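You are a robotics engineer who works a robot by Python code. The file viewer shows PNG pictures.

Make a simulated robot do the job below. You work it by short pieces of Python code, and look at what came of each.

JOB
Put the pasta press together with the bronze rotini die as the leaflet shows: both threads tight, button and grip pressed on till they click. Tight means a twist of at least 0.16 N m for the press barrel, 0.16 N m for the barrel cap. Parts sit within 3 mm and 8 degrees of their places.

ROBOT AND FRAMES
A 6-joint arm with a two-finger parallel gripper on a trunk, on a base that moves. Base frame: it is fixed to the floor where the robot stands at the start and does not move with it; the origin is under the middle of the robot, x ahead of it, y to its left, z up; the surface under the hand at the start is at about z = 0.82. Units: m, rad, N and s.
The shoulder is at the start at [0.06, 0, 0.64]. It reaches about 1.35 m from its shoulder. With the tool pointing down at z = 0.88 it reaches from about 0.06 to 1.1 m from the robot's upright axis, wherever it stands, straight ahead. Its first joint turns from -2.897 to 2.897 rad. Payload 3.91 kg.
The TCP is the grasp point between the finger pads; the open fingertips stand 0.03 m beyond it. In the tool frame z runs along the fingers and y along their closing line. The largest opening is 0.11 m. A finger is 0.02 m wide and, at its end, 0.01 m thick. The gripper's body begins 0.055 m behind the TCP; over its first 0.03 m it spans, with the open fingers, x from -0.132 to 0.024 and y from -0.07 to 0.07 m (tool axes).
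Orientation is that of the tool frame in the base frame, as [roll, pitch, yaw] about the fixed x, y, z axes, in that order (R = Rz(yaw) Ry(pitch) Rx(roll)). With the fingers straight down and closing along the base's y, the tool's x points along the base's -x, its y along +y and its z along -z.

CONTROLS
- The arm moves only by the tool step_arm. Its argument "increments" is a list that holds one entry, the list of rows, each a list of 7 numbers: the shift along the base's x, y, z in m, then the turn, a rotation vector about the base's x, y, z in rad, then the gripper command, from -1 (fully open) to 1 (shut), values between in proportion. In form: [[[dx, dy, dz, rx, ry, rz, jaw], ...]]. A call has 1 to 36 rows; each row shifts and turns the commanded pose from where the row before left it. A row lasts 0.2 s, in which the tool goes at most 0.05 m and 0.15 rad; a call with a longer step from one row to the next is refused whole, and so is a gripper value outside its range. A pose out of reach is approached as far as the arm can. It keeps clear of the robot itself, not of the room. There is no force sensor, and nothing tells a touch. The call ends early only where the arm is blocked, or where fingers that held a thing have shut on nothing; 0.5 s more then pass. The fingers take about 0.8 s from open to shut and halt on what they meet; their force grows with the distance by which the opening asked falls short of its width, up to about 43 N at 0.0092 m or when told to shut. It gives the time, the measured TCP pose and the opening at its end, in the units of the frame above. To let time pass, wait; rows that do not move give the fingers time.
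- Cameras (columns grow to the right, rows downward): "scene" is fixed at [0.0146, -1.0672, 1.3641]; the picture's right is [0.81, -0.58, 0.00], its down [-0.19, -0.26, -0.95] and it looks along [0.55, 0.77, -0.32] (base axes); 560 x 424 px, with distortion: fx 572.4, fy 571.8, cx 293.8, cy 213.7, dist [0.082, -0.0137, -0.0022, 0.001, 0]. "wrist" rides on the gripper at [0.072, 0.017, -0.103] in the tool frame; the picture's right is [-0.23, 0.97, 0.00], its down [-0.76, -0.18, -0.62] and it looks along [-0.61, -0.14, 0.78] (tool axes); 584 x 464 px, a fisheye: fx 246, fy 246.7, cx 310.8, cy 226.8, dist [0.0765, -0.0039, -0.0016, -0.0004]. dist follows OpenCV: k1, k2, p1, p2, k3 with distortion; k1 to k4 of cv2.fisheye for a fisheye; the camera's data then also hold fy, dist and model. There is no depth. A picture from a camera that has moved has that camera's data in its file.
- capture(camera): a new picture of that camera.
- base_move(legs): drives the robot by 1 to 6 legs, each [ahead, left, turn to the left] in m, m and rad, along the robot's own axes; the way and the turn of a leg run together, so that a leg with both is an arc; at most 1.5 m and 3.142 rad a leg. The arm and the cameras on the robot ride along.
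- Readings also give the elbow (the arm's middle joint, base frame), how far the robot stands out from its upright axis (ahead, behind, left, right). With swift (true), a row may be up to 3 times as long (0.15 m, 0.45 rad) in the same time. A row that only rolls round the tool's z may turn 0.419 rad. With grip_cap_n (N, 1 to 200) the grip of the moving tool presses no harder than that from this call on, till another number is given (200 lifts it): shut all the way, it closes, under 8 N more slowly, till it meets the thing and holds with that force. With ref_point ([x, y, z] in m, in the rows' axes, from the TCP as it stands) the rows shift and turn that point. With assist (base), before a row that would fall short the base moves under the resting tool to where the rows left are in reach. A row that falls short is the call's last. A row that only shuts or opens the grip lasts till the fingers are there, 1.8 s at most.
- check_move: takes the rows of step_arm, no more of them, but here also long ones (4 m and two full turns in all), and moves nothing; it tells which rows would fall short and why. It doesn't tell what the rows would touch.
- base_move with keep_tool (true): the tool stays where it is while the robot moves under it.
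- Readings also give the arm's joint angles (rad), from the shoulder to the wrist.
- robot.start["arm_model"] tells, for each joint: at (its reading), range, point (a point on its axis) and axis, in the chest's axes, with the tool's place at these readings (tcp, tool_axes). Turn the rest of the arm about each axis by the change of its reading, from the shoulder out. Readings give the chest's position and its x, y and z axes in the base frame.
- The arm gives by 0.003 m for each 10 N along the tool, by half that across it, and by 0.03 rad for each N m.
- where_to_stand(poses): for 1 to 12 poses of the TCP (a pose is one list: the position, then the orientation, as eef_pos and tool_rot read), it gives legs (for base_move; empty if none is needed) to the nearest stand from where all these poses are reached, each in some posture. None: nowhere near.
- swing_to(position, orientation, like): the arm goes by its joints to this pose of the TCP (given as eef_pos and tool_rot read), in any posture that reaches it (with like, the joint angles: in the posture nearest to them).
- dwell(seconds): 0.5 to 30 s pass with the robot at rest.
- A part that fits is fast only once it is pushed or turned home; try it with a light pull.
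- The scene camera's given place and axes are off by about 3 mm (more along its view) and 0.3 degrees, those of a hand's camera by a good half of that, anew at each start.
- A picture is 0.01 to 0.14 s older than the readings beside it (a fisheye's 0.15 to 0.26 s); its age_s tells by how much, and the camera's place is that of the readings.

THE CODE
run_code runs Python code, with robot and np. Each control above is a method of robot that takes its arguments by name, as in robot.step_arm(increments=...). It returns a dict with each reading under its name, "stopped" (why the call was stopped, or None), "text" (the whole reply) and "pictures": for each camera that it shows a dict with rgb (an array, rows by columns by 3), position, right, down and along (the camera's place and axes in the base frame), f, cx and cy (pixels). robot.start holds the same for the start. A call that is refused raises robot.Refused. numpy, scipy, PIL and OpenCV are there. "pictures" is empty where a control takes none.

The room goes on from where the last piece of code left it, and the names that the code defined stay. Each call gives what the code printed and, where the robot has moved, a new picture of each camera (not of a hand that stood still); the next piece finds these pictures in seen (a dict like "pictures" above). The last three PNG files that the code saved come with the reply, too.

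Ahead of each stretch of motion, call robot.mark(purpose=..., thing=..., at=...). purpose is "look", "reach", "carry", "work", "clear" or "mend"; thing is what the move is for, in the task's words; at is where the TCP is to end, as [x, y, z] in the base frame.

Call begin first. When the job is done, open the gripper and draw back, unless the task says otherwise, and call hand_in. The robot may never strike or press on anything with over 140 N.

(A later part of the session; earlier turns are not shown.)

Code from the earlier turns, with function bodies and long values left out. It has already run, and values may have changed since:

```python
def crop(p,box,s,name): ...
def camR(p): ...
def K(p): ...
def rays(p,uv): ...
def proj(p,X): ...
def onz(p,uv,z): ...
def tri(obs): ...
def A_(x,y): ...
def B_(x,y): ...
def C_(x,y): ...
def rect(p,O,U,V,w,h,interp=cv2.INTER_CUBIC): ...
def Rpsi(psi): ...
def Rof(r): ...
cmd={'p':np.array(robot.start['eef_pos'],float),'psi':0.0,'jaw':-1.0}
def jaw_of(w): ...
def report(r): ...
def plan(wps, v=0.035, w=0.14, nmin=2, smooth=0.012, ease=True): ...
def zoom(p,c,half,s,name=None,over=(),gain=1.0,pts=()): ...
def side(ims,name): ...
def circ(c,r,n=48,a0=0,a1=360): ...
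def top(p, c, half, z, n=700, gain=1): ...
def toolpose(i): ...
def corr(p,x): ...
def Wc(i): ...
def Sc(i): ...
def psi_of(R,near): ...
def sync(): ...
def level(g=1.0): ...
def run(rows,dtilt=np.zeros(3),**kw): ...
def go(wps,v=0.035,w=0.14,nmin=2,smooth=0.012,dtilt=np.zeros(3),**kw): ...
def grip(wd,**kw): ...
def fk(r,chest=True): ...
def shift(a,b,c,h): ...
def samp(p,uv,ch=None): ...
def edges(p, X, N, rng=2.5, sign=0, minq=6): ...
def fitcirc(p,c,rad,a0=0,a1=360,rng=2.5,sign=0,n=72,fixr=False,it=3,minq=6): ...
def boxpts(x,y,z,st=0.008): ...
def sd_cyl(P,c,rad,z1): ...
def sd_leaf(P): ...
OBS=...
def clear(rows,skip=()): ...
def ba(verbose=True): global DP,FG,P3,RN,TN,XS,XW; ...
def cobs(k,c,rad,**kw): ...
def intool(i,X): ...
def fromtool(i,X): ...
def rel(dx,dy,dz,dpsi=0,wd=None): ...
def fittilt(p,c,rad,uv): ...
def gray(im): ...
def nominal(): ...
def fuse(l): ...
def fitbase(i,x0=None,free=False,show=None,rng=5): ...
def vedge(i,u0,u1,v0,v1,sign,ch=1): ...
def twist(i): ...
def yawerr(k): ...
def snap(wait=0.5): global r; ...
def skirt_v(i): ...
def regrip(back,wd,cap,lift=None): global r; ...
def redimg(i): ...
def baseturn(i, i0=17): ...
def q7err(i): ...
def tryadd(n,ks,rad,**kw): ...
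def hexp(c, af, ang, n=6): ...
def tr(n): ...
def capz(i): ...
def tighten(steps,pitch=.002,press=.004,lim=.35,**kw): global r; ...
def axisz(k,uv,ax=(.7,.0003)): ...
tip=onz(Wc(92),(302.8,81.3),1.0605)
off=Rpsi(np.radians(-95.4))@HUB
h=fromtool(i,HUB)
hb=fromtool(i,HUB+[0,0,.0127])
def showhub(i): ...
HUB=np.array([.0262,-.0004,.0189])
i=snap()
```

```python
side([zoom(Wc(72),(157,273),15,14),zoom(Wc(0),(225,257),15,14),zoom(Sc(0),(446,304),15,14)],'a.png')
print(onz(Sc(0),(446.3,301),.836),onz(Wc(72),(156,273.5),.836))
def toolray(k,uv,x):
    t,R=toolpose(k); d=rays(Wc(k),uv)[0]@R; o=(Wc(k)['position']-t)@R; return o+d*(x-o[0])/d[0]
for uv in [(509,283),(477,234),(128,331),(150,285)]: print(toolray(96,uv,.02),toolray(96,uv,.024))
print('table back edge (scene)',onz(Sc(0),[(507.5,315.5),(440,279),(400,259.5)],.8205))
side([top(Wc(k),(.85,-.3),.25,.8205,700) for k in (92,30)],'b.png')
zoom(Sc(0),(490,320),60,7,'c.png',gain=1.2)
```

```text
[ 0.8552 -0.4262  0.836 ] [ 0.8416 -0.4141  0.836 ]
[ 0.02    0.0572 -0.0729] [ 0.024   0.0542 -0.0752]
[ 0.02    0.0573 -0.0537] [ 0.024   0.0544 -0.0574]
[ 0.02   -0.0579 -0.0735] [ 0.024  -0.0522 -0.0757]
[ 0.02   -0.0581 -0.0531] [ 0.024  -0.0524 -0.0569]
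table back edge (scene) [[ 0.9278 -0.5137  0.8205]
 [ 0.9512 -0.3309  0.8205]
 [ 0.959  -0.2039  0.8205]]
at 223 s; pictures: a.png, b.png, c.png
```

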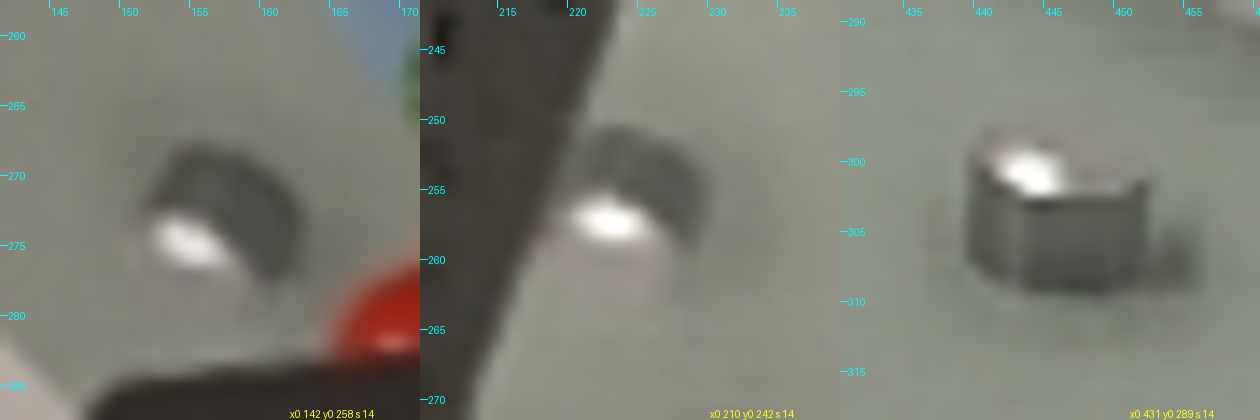

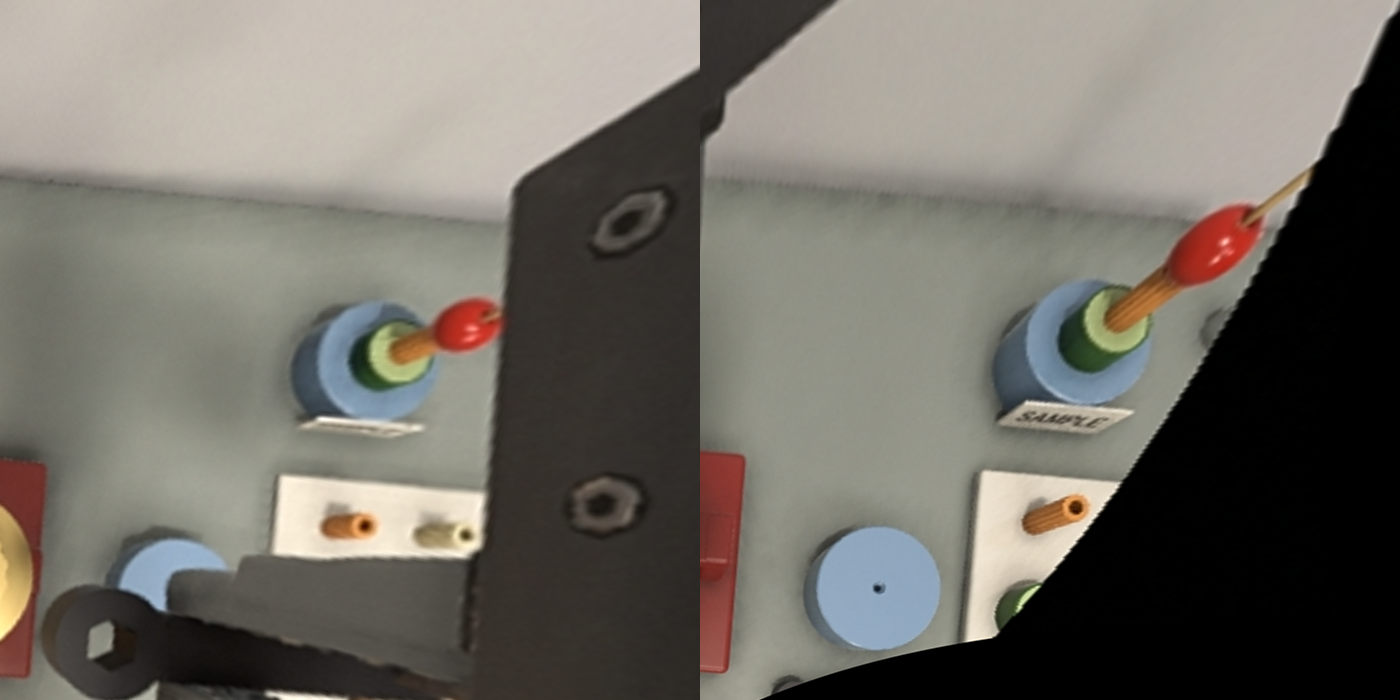

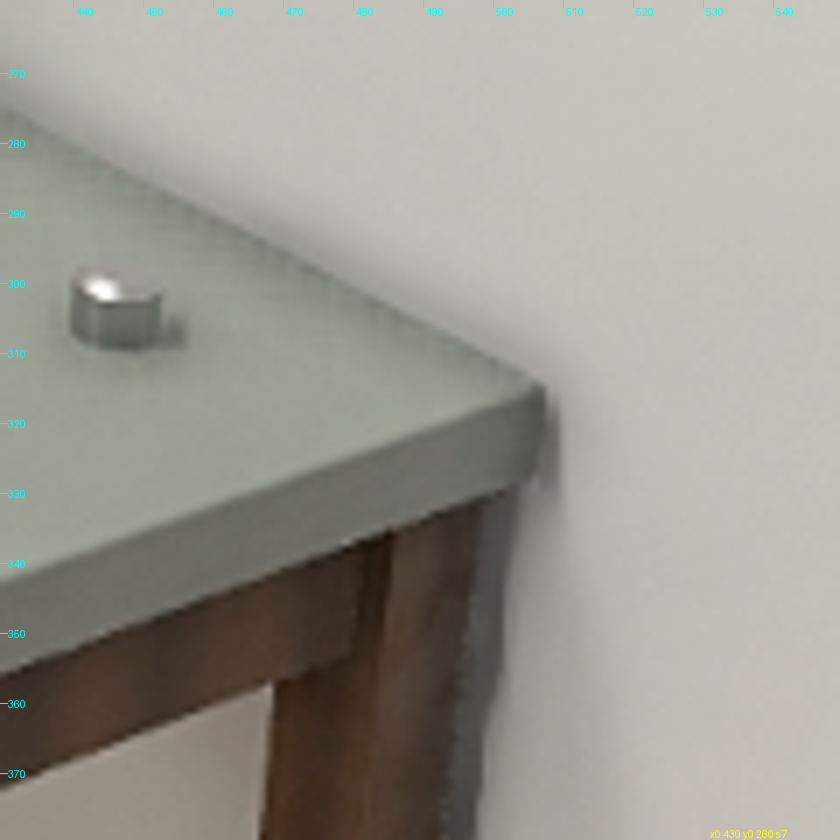

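```python
btn,e=tri([(Sc(0),(446,299.8)),(Wc(72),(154.7,277)),(Wc(0),(222.7,259.7))]); print(btn,e)
sk,e=tri([(Sc(0),B_(879,218)),(Wc(89),(577,347))]); print('skewer',sk,e)
OBS['sample']=(tuple(sk[:2]),.004,sk[2]+.003); OBS['tomato']=(tuple(sk[:2]),.02,.915); OBS['crank']=((.697,-.035),.008,1.049); OBS['pin']=((.6935,-.0675),.004,1.073)
robot.mark(purpose='clear',thing='crank',at=[0.70,-0.03,1.12])
r=run([[0,0,.002,0,0,0,jaw_of(.012)],[0,0,.0007,0,0,0,jaw_of(.026)],[0,0,0.001,0,0,0,jaw_of(.04)]]); i=snap(0)
assert r['opening']>.034
sync()
rows=plan([(0.699,-0.03,1.125,-95.5,.042),(0.83,-0.36,1.04,-95,.046),(btn[0],btn[1],0.99,-95,.048),(btn[0],btn[1],0.885,-95,.048)],v=.04,smooth=.015)
if clear(rows)>0.004:
    robot.mark(purpose='reach',thing='button',at=[float(btn[0]),float(btn[1]),0.853])
    r=run(rows); i=snap()
    side([zoom(Wc(i),(310,170),35,12,gain=1.3),zoom(Sc(i),(266,168),20,16,gain=1.3)],'a.png')
```

```text
[ 0.8539 -0.4231  0.838 ] [array([-1.3, -0.1]), array([2.4, 1.6]), array([-2.5, -1.2])]
skewer [ 0.8358 -0.2989  0.9436] [array([-0.1,  0.3]), array([0.5, 0.4])]
LOG 97 t 223.4 tool [ 0.699  -0.0257  1.0696] err mm [ 0.6 -0.1  1.6] psi -95.54 (cmd -95.64) zaxis [-0.0016 -0.0001] open 0.0399 q7 1.628 None
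17 rows; clearances {'wall': (0.018, 'body', 16), 'rod': (0.017, 'fing', 0), 'knob': (0.039, 'fing', 0), 'crank': (0.014, 'fing', 0), 'pin': (0.013, 'fing', 2)}
LOG 98 t 228.4 tool [ 0.8526 -0.4244  0.8836] err mm [-1.3 -1.4 -1.4] psi -94.97 (cmd -95.00) zaxis [-0.0023 -0.0007] open 0.0457 q7 1.168 None
at 228 s; pictures: scene, wrist, a.png
```

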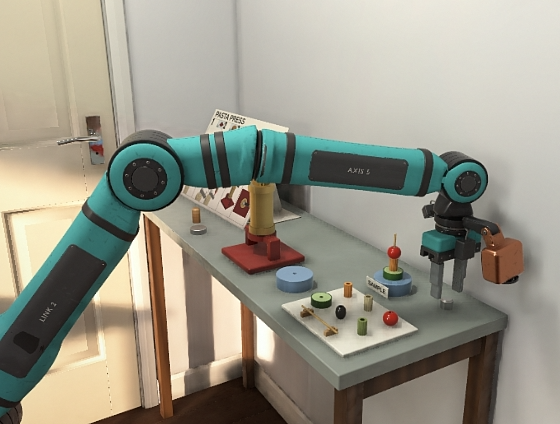

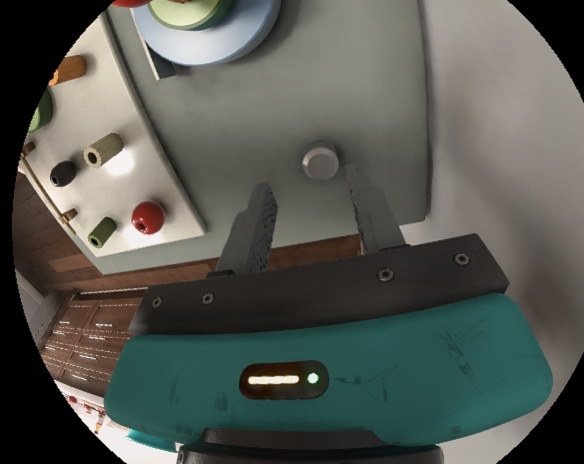

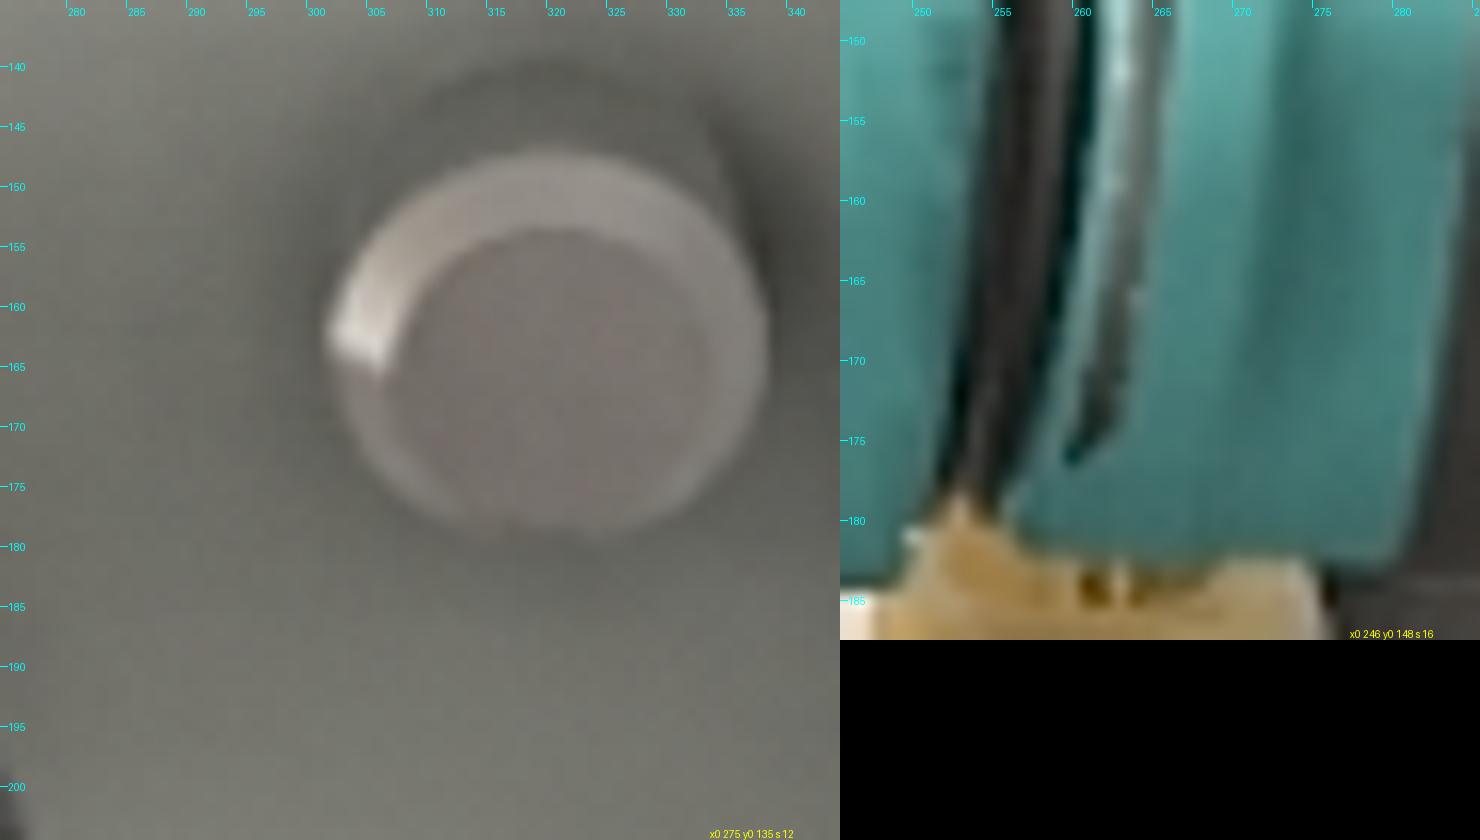

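```python
for z in (.833,.835,.837):
    c,rad,uv,e=fitcirc(Wc(98),onz(Wc(98),(320,163.8),z),.0125,sign=-1); print(c,rad,e, 'bottom near edge z', axisz(98,(320,139.2),c[:2]+rad*(Wc(98)['position']-c)[:2]/np.linalg.norm((Wc(98)['position']-c)[:2]))[2],'top z',axisz(98,(320,165.8),c[:2])[2])
print(tri([(Wc(98),proj(Wc(98),c)[0]),(Sc(0),(446.1,300.6))]))
c,rad,uv,e=fitcirc(Wc(98),onz(Wc(98),(320,163.8),.835),.0125,sign=-1)
sync()
rows=plan([(c[0],c[1],0.874,-95,.044),(c[0],c[1],0.853,-95,.04)],v=.01,smooth=.004)
if clear(rows)>.004:
    r=run(rows); i=snap()
    c,rad,uv,e=fitcirc(Wc(i),c,rad,rng=4,sign=-1); print(c,rad,e,intool(i,c))
    side([zoom(Wc(i),(310,185),35,12,gain=1.3,pts=uv),zoom(Sc(i),(446,300),20,16,gain=1.3)],'a.png')
```

```text
[ 0.8612 -0.4213  0.833 ] 0.01218386738044561 0.06982466260819879 bottom near edge z 0.8170313546319569 top z 0.8356089363742015
[ 0.8614 -0.4204  0.835 ] 0.012027179886865793 0.06538104739315515 bottom near edge z 0.8192265732875549 top z 0.8375629264202893
[ 0.8616 -0.4195  0.837 ] 0.011868609801193765 0.06692991240843382 bottom near edge z 0.821438828996194 top z 0.83953391592178
(array([ 0.8611, -0.4212,  0.833 ]), [array([-0.1, -0.1]), array([ 0., -0.])])
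5 rows; clearances {'wall': (0.01, 'body', 2), 'sample': (0.034, 'cam', 3), 'tomato': (0.035, 'cam', 4)}
LOG 99 t 230.3 tool [ 0.8619 -0.4192  0.8519] err mm [ 0.5  1.2 -1.1] psi -95.01 (cmd -95.00) zaxis [-0.0024 -0.0005] open 0.0406 q7 1.176 None
[ 0.862  -0.4199  0.835 ] 0.012098092903495268 0.06501537930375667 [-0.0007  0.0002  0.0169]
at 230 s; pictures: scene, wrist, a.png
```

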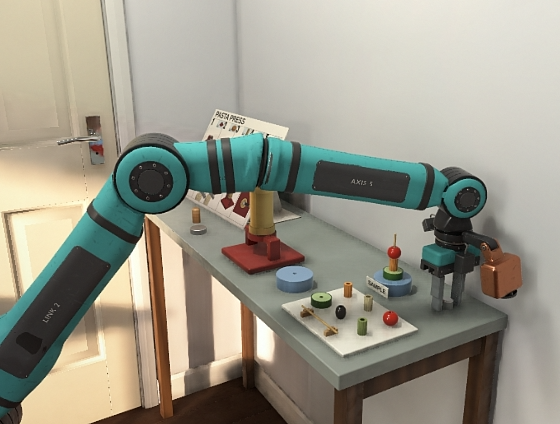

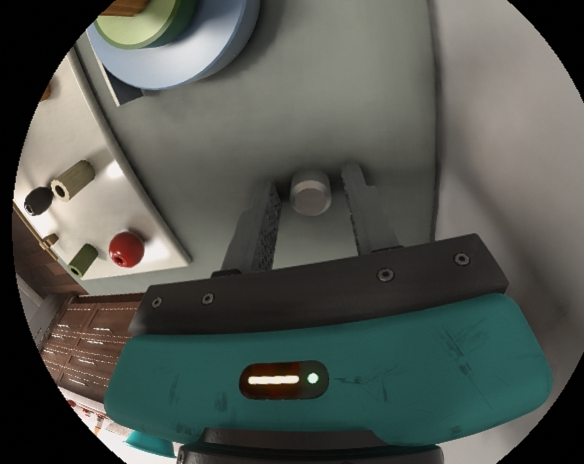

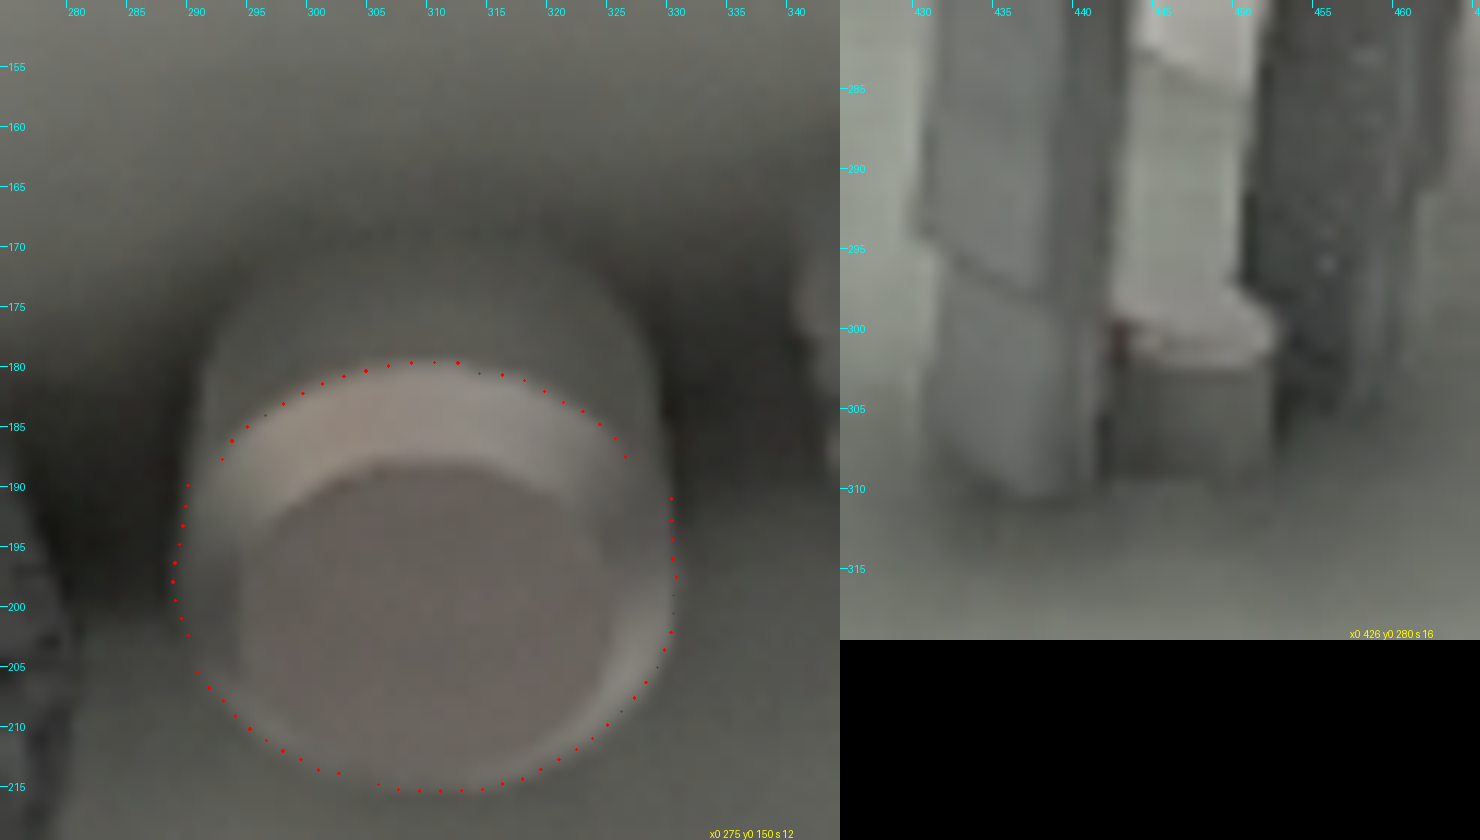

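```python
sync()
r=run([[0.0001,-.0006,0.0003,0,0,0,jaw_of(.034)],[0,0,0,0,0,0,1]]); i=snap(0)
c,rad,uv,e=fitcirc(Wc(i),fromtool(i,(0,0,.0172)),.012,rng=3); print(c,rad,e,intool(i,c))
assert .019<r['opening']<.027
rows=plan([(0.858,-0.42,0.90,-95),(0.84,-0.40,1.01,-95),(0.74,-0.14,1.13,-95),(0.702,-0.01,1.132,-95),(0.7002,0.0003,1.125,-95)],v=.034,smooth=.015)
if clear(rows)>0.004:
    robot.mark(purpose='carry',thing='button',at=[0.700,0.0,1.082])
    r=run(rows); i=snap()
    c,rad,uv,e=fitcirc(Wc(i),fromtool(i,(0,0,.0172)),.012,rng=3); print(c,rad,e,intool(i,c))
    side([zoom(Wc(i),(310,170),50,9,gain=1.3,pts=uv),zoom(Sc(i),(266,160),25,14,gain=1.3)],'a.png')
```

```text
LOG 100 t 231.2 tool [ 0.8617 -0.4188  0.8526] err mm [-0.4  1.   0.4] psi -95.01 (cmd -95.01) zaxis [ 0.0012 -0.0019] open 0.0224 q7 1.175 None
[ 0.8614 -0.4191  0.8354] 0.012123934401360763 0.14622190831624793 [-0.0003 -0.0003  0.0172]
20 rows; clearances {'wall': (0.011, 'body', 0), 'sample': (0.036, 'cam', 0), 'rod': (0.034, 'fing', 19), 'pin': (0.029, 'fing', 16)}
LOG 101 t 236.9 tool [0.6998 0.0005 1.1255] err mm [-0.4  0.2  0.5] psi -95.01 (cmd -95.00) zaxis [ 0.0013 -0.0035] open 0.0226 q7 1.66 None
[0.6998 0.0001 1.1083] 0.012105084568568313 0.1229984406085384 [-0.0003 -0.      0.0172]
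at 237 s; pictures: scene, wrist, a.png
```

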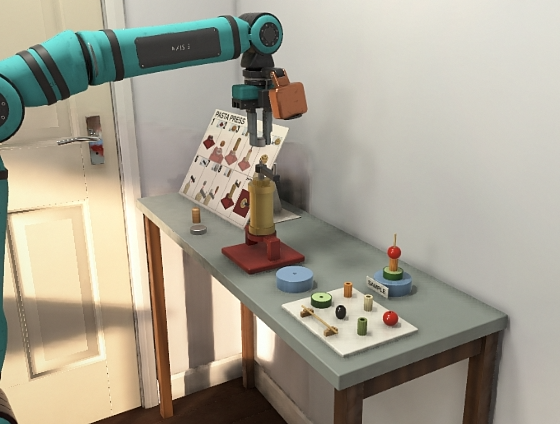

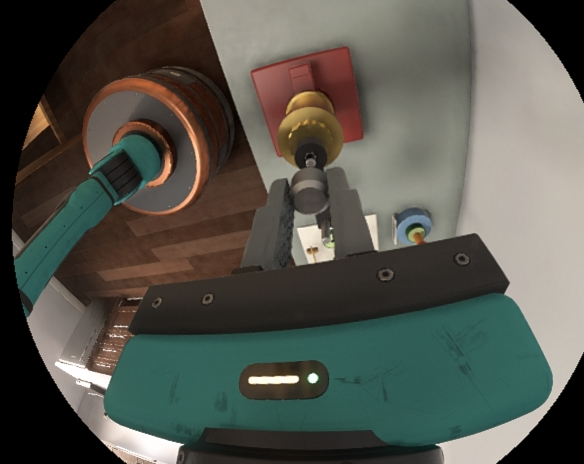

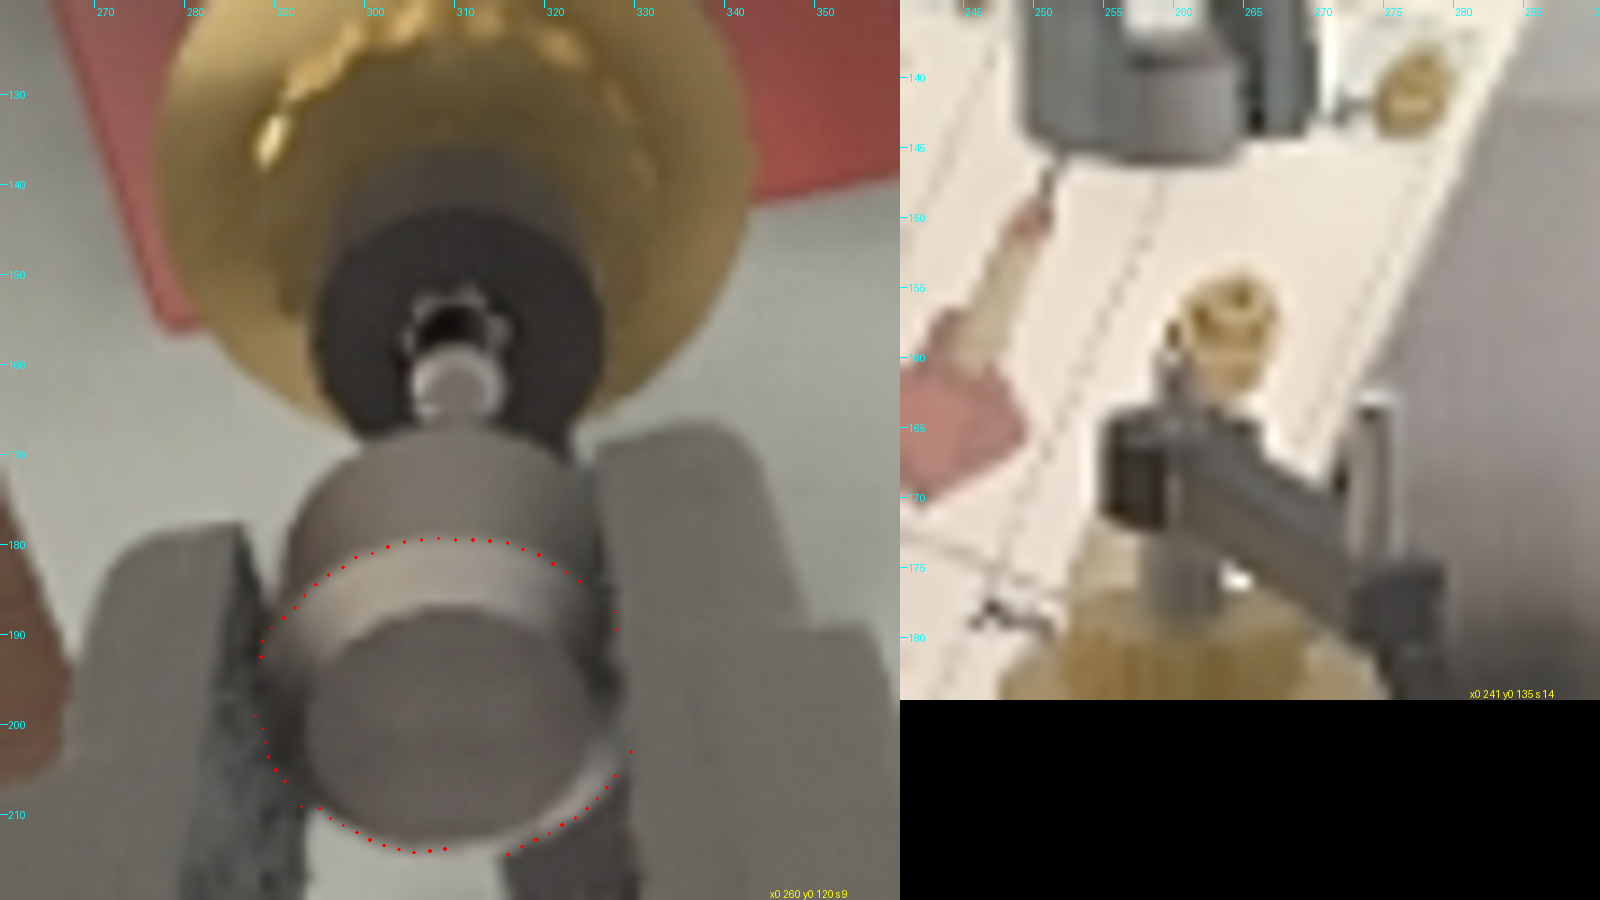

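```python
def btnfit(k,c0):
    p=Wc(k); c,rad,uv,e=fitcirc(p,c0,.012,rng=3)
    az=np.degrees(np.arctan2(*(p['position']-c)[1::-1]))
    cn,_,uvn,e1=fitcirc(p,c,.012,a0=az-55,a1=az+55,rng=2,fixr=True,sign=-1,n=30)
    cb,_,uvb,e2=fitcirc(p,c-[0,0,.016],.012,a0=az-75,a1=az+75,rng=2.5,fixr=True,n=40,minq=3)
    ct,rt,uvt,e3=fitcirc(p,c+[0,0,.003],.009,rng=2,minq=3)
    print(k,'mid',intool(k,c),round(rad,5),'near',intool(k,cn),'bottom',intool(k,cb),'top',intool(k,ct),round(rt,5),np.round([e,e1,e2,e3],2))
    return np.r_[uvn,uvb,uvt],cb
u1,_=btnfit(98,(.8614,-.4204,.835)); u2,_=btnfit(99,(.862,-.4199,.835)); u3,_=btnfit(100,fromtool(100,(0,0,.0172))); u4,cb=btnfit(101,fromtool(101,(0,0,.0172)))
side([zoom(Wc(98),(320,160),25,10,gain=1.5,pts=u1),zoom(Wc(100),(310,190),28,9,gain=1.7,pts=u3),zoom(Wc(101),(310,190),28,9,gain=1.3,pts=u4)],'a.png')
print('bottom',cb)
print('tip',fitcirc(Wc(101),onz(Wc(101),(310.3,162.5),1.0595),.004,a0=-20,a1=190,sign=-1,rng=1.5)[:2],onz(Wc(101),(310.3,163.2),1.0605))
print('hub',fitcirc(Wc(101),(.7003,0,1.0483),.013,a0=-30,a1=200,sign=1,rng=2.5)[:2])
print('cap',fitcirc(Wc(101),(.7,.0005,1.0067),.031,a0=-40,a1=200,rng=3)[:2])
```

```text
98 mid [0.0048 0.0085 0.0486] 0.01202 near [0.0048 0.0084 0.0486] bottom [0.0047 0.0085 0.0646] top [0.0047 0.0084 0.0456] 0.00897 [0.07 0.07 0.14 0.08]
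99 mid [-0.0007  0.0002  0.0169] 0.0121 near [-0.0006  0.0002  0.0169] bottom [-0.0006  0.0004  0.0329] top [-0.0012  0.0001  0.0139] 0.00934 [0.07 0.06 0.14 0.2 ]
100 mid [-0.0003 -0.0003  0.0172] 0.01212 near [-0.0002 -0.      0.0172] bottom [-0.0002 -0.0002  0.0332] top [-0.0005 -0.      0.0142] 0.00917 [0.15 0.06 0.07 0.12]
101 mid [-0.0003 -0.      0.0172] 0.01211 near [-0.0002 -0.0001  0.0172] bottom [-0.0003 -0.      0.0332] top [-0.0004 -0.0001  0.0142] 0.00906 [0.12 0.06 0.08 0.11]
bottom [0.6998 0.0001 1.0923]
tip (array([0.7003, 0.0001, 1.0595]), np.float64(0.0037405306170151223)) [0.7003 0.     1.0605]
hub (array([ 0.7   , -0.001 ,  1.0483]), np.float64(0.012876260051039125))
cap (array([ 0.6999, -0.0001,  1.0067]), np.float64(0.030970846626036996))
at 237 s; pictures: a.png
```

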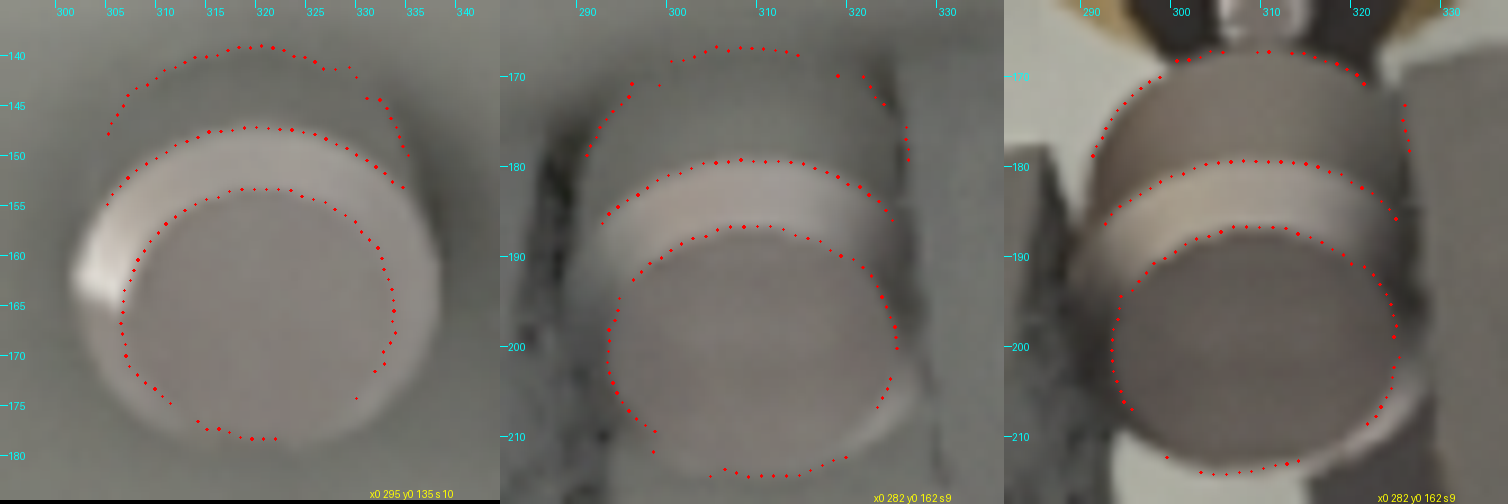

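```python
BTN=np.array([.0001,.0001,.0326])
sync()
r=go([rel(.0004,-.0005,-.012),rel(.0004,-.0005,-.0295)],v=.009,smooth=.002); i=snap()
def refs(i):
    h=fitcirc(Wc(i),(.7,-.001,1.0483),.0129,a0=10,a1=140,sign=1,rng=2.5,fixr=True)
    cp=fitcirc(Wc(i),(.7,.0005,1.0067),.031,a0=-25,a1=175,rng=3,fixr=True)
    print('button',fromtool(i,BTN),'tip via hub',h[0][:2]+[.0003,.001],'via cap',cp[0][:2]+[.0004,.0001],round(h[3],2),round(cp[3],2))
    side([zoom(Wc(i),(310,170),50,9,gain=1.3,pts=np.r_[h[2],cp[2]]),zoom(Sc(i),(264,162),20,18,gain=1.3)],'a.png')
refs(i)
```

```text
LOG 102 t 238.7 tool [0.7    0.0008 1.0977] err mm [-0.3  0.8  1.7] psi -95.02 (cmd -95.01) zaxis [ 0.0021 -0.0034] open 0.0226 q7 1.66 None
button [0.7001 0.0007 1.0651] tip via hub [0.7001 0.0004] via cap [0.7002 0.0008] 0.07 0.09
at 239 s; pictures: scene, wrist, a.png
```

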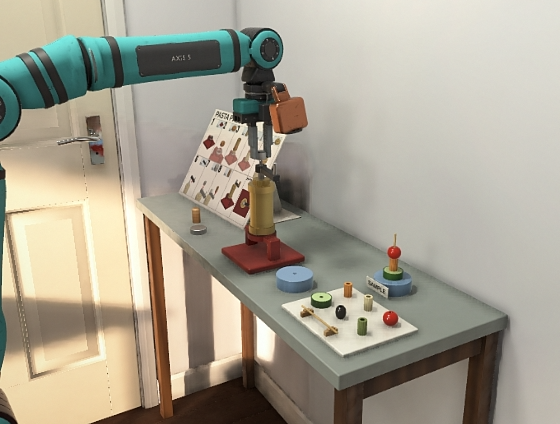

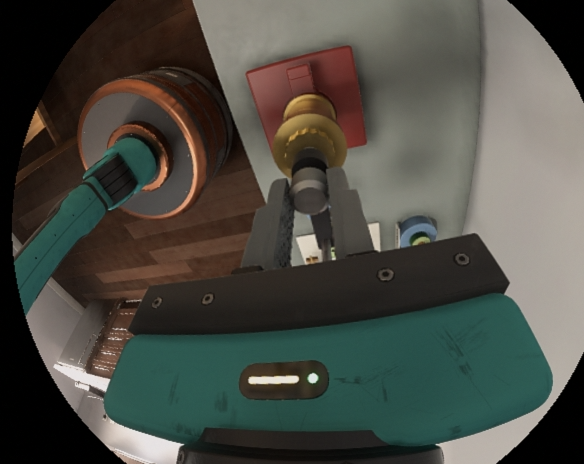

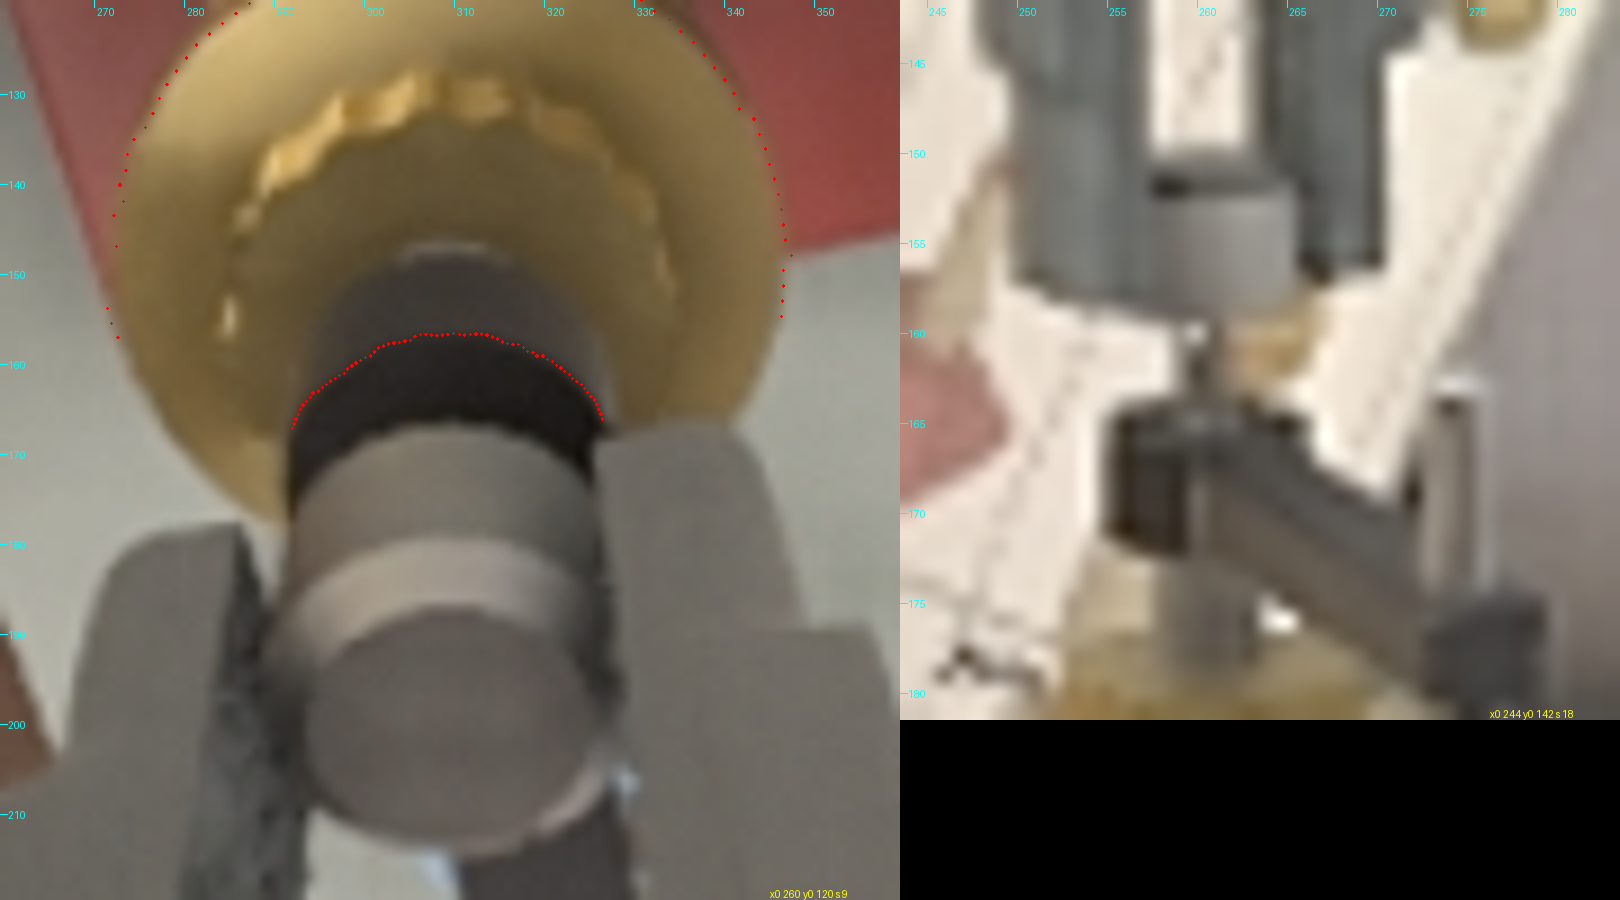

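```python
robot.mark(purpose='work',thing='button',at=[0.700,0.0,1.081])
cmd['p'][2]+=.001
r=go([rel(0,0,-.017)],v=.0035); i=snap()
btnfit(i,fromtool(i,(0,0,.0172))); print('button bottom',fromtool(i,BTN))
side([zoom(Wc(i),(310,180),50,9,gain=1.3),zoom(Sc(i),(264,162),20,18,gain=1.3)],'a.png')
```

```text
LOG 103 t 240.9 tool [0.6999 0.0006 1.0819] err mm [-0.3  0.6  1.9] psi -95.01 (cmd -95.01) zaxis [ 0.0038 -0.0023] open 0.0226 q7 1.66 None
103 mid [-0.0003 -0.0001  0.0172] 0.01207 near [-0.0003 -0.0001  0.0172] bottom [-0.0003 -0.0001  0.0332] top [-0.0009 -0.0001  0.0142] 0.00939 [0.13 0.07 0.06 0.18]
button bottom [0.7001 0.0006 1.0493]
at 241 s; pictures: scene, wrist, a.png
```

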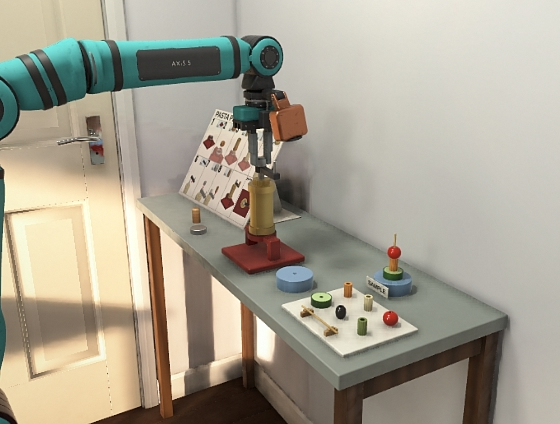

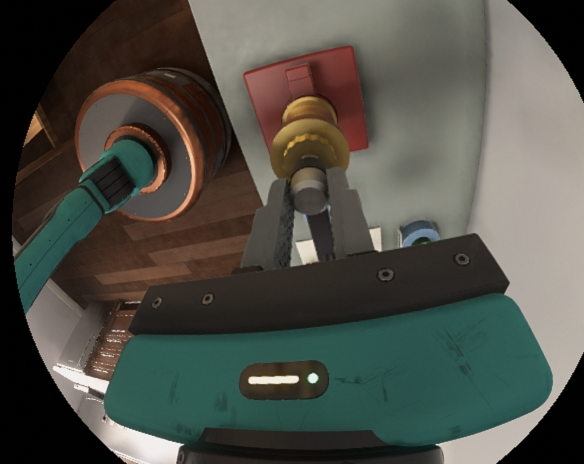

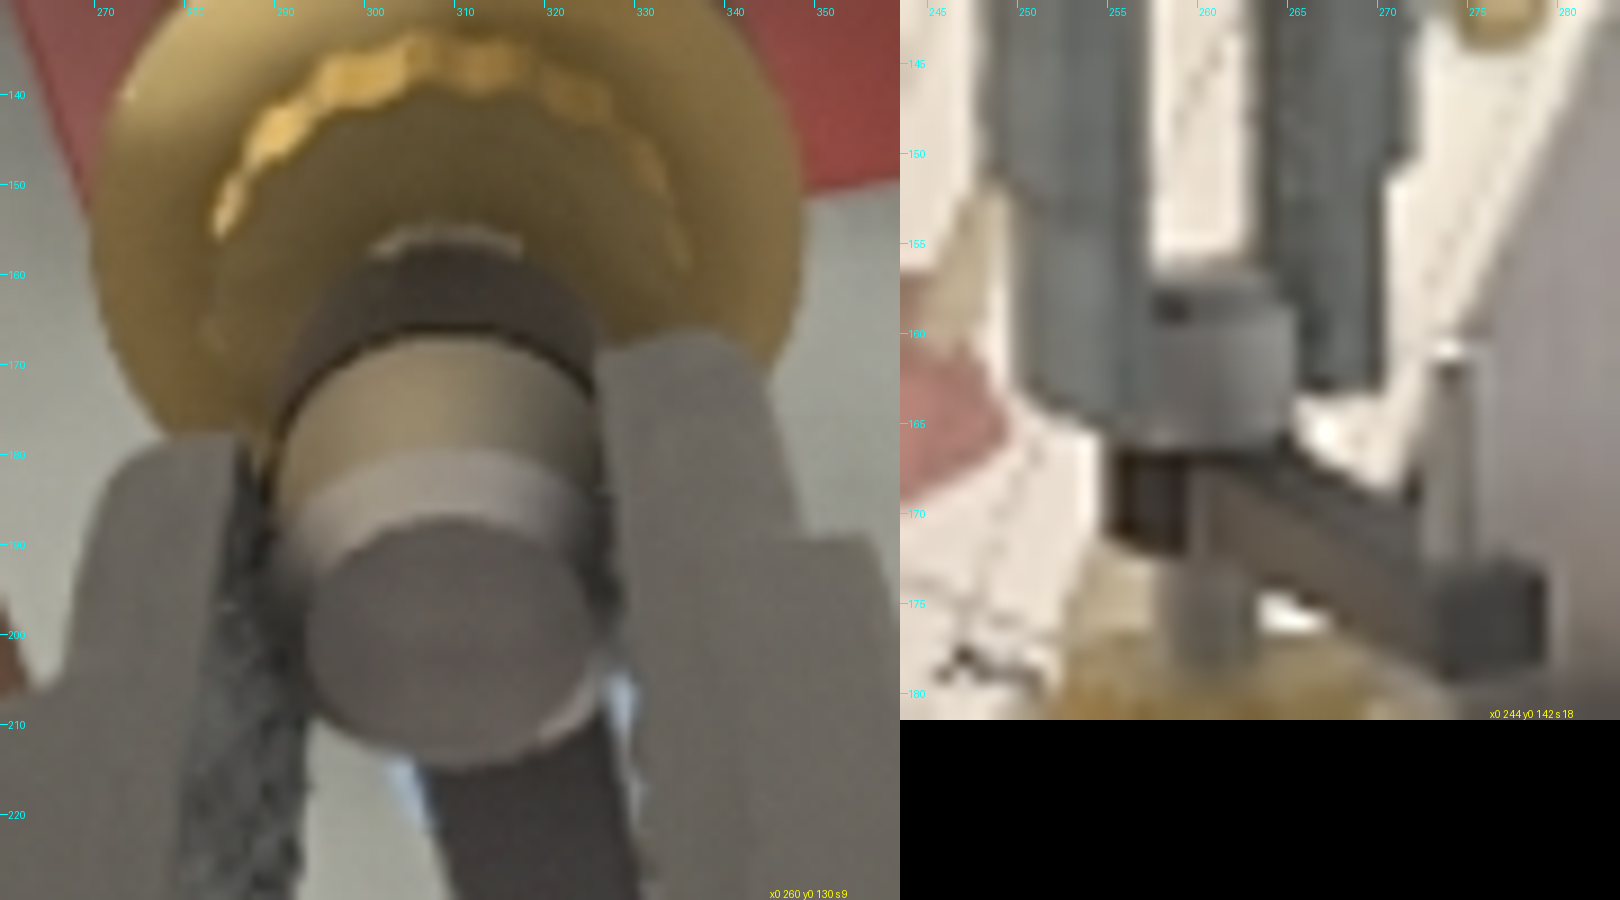

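```python
r=go([rel(0,0,-.0075)],v=.003); ip=snap(); btnfit(ip,fromtool(ip,(0,0,.0172)))
zc=toolpose(ip)[0][2]
r=go([(cmd['p'][0],cmd['p'][1],zc+.0045,np.degrees(cmd['psi']))],v=.005); i=snap(); btnfit(i,fromtool(i,(0,0,.0172)))
side([zoom(Sc(k),(264,164),18,14,gain=1.3) for k in (103,ip,i)],'a.png')
side([zoom(Wc(k),(310,178),40,6,gain=1.3) for k in (103,ip,i)],'b.png')
```

```text
LOG 104 t 242.4 tool [0.6999 0.0006 1.0818] err mm [-0.3  0.6  9.3] psi -94.98 (cmd -95.01) zaxis [ 0.0041 -0.0021] open 0.0226 q7 1.658 None
104 mid [-0.0003 -0.      0.0172] 0.01208 near [-0.0003 -0.0001  0.0172] bottom [-0.0003 -0.0001  0.0332] top [-0.0009 -0.      0.0142] 0.0094 [0.11 0.06 0.06 0.14]
LOG 105 t 244.3 tool [0.6995 0.0002 1.0856] err mm [-0.7  0.2 -0.7] psi -95.08 (cmd -95.01) zaxis [ 0.0016 -0.0036] open 0.0226 q7 1.658 None
105 mid [-0.0003 -0.0002  0.0172] 0.01211 near [-0.0002 -0.0001  0.0172] bottom [-0.0003 -0.0001  0.0332] top [-0.0009 -0.      0.0142] 0.00942 [0.12 0.06 0.07 0.19]
at 244 s; pictures: scene, wrist, a.png, b.png
```

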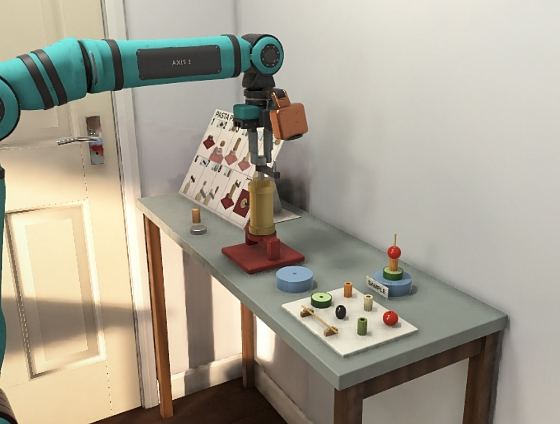

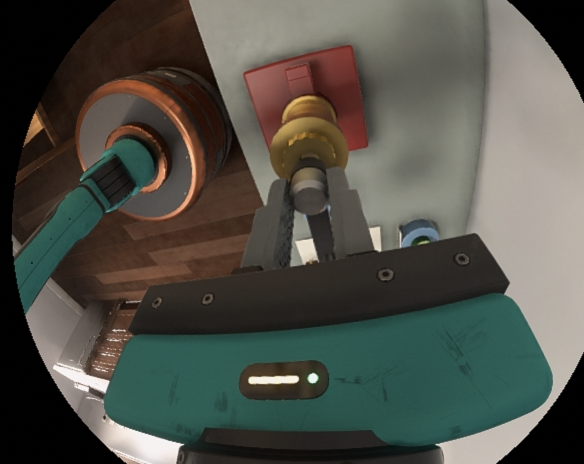

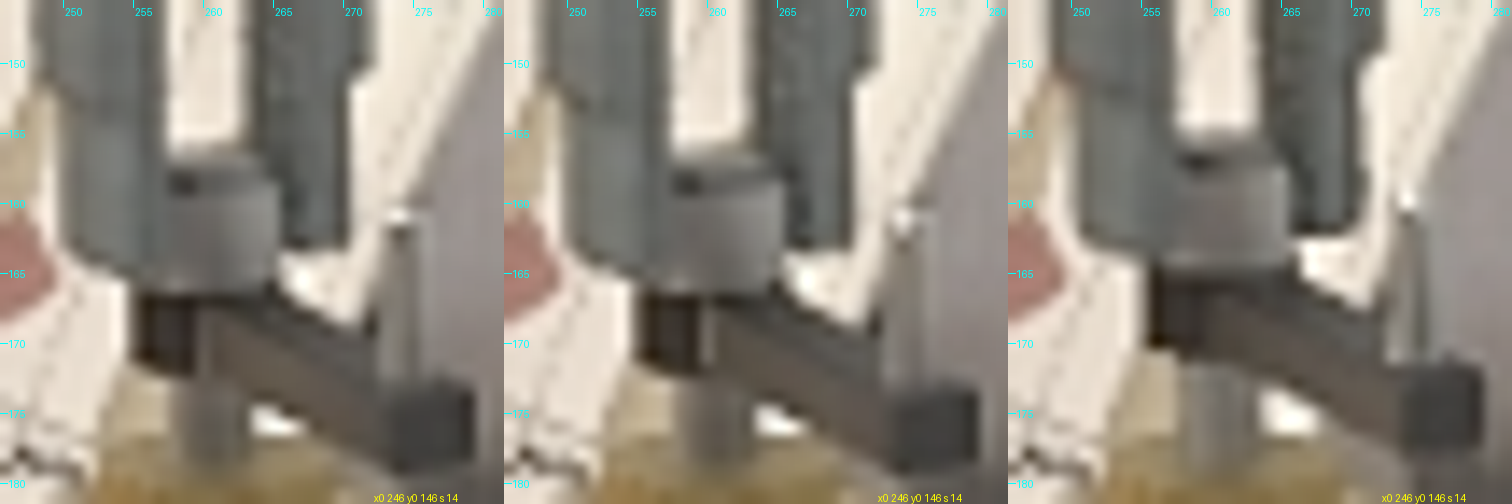

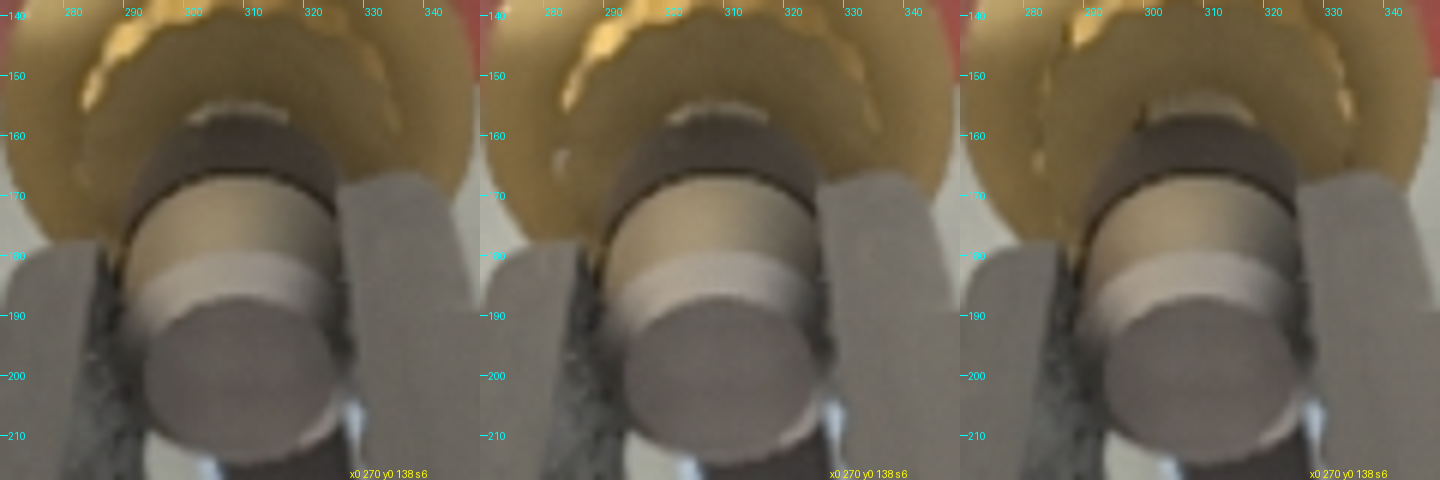

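```python
r=go([(cmd['p'][0],cmd['p'][1],1.080,np.degrees(cmd['psi']))],v=.003)
robot.mark(purpose='clear',thing='button',at=[0.70,0.0,1.125])
r=run([[0,0,.001,0,0,0,jaw_of(.02)],[0,0,0,0,0,0,jaw_of(.034)],[0,0,0.001,0,0,0,jaw_of(.046)]]); i=snap(0)
assert r['opening']>.04
sync(); OBS['rod']=((.7,0),.013,1.069); OBS['grip']=((.692,.3275),.011,.86)
rows=plan([(0.70,0.004,1.125,-95,.046),(0.697,0.14,1.11,-95,.046),(0.692,0.315,0.96,-95,.046),(0.692,0.3275,0.902,-95,.046)],v=.04,smooth=.015)
if clear(rows)>0.004:
    robot.mark(purpose='reach',thing='grip',at=[0.692,0.3275,0.860])
    r=run(rows); i=snap()
    c,rad,uv,e=fitcirc(Wc(i),(.692,.3275,.856),.011,rng=5); print(c,rad,e,intool(i,c))
    side([zoom(Wc(i),(310,170),35,12,gain=1.3,pts=uv),zoom(Sc(i),(266,168),20,16,gain=1.3)],'a.png')
```

```text
LOG 106 t 246.3 tool [0.7006 0.0003 1.0817] err mm [ 0.4  0.3 -0.3] psi -94.97 (cmd -95.01) zaxis [-0.0021  0.0013] open 0.0457 q7 1.656 None
14 rows; clearances {'grip': (0.017, 'fing', 13), 'rod': (0.01, 'fing', 0), 'crank': (0.034, 'fing', 0)}
LOG 107 t 250.2 tool [0.692  0.3276 0.9008] err mm [ 0.   0.1 -1.2] psi -95.04 (cmd -95.00) zaxis [-0.002   0.0013] open 0.0457 q7 2.135 None
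[0.6918 0.3277 0.856 ] 0.011573402967763638 0.1252606852875215 [ 0.0001 -0.0001  0.0448]
at 250 s; pictures: scene, wrist, a.png
```

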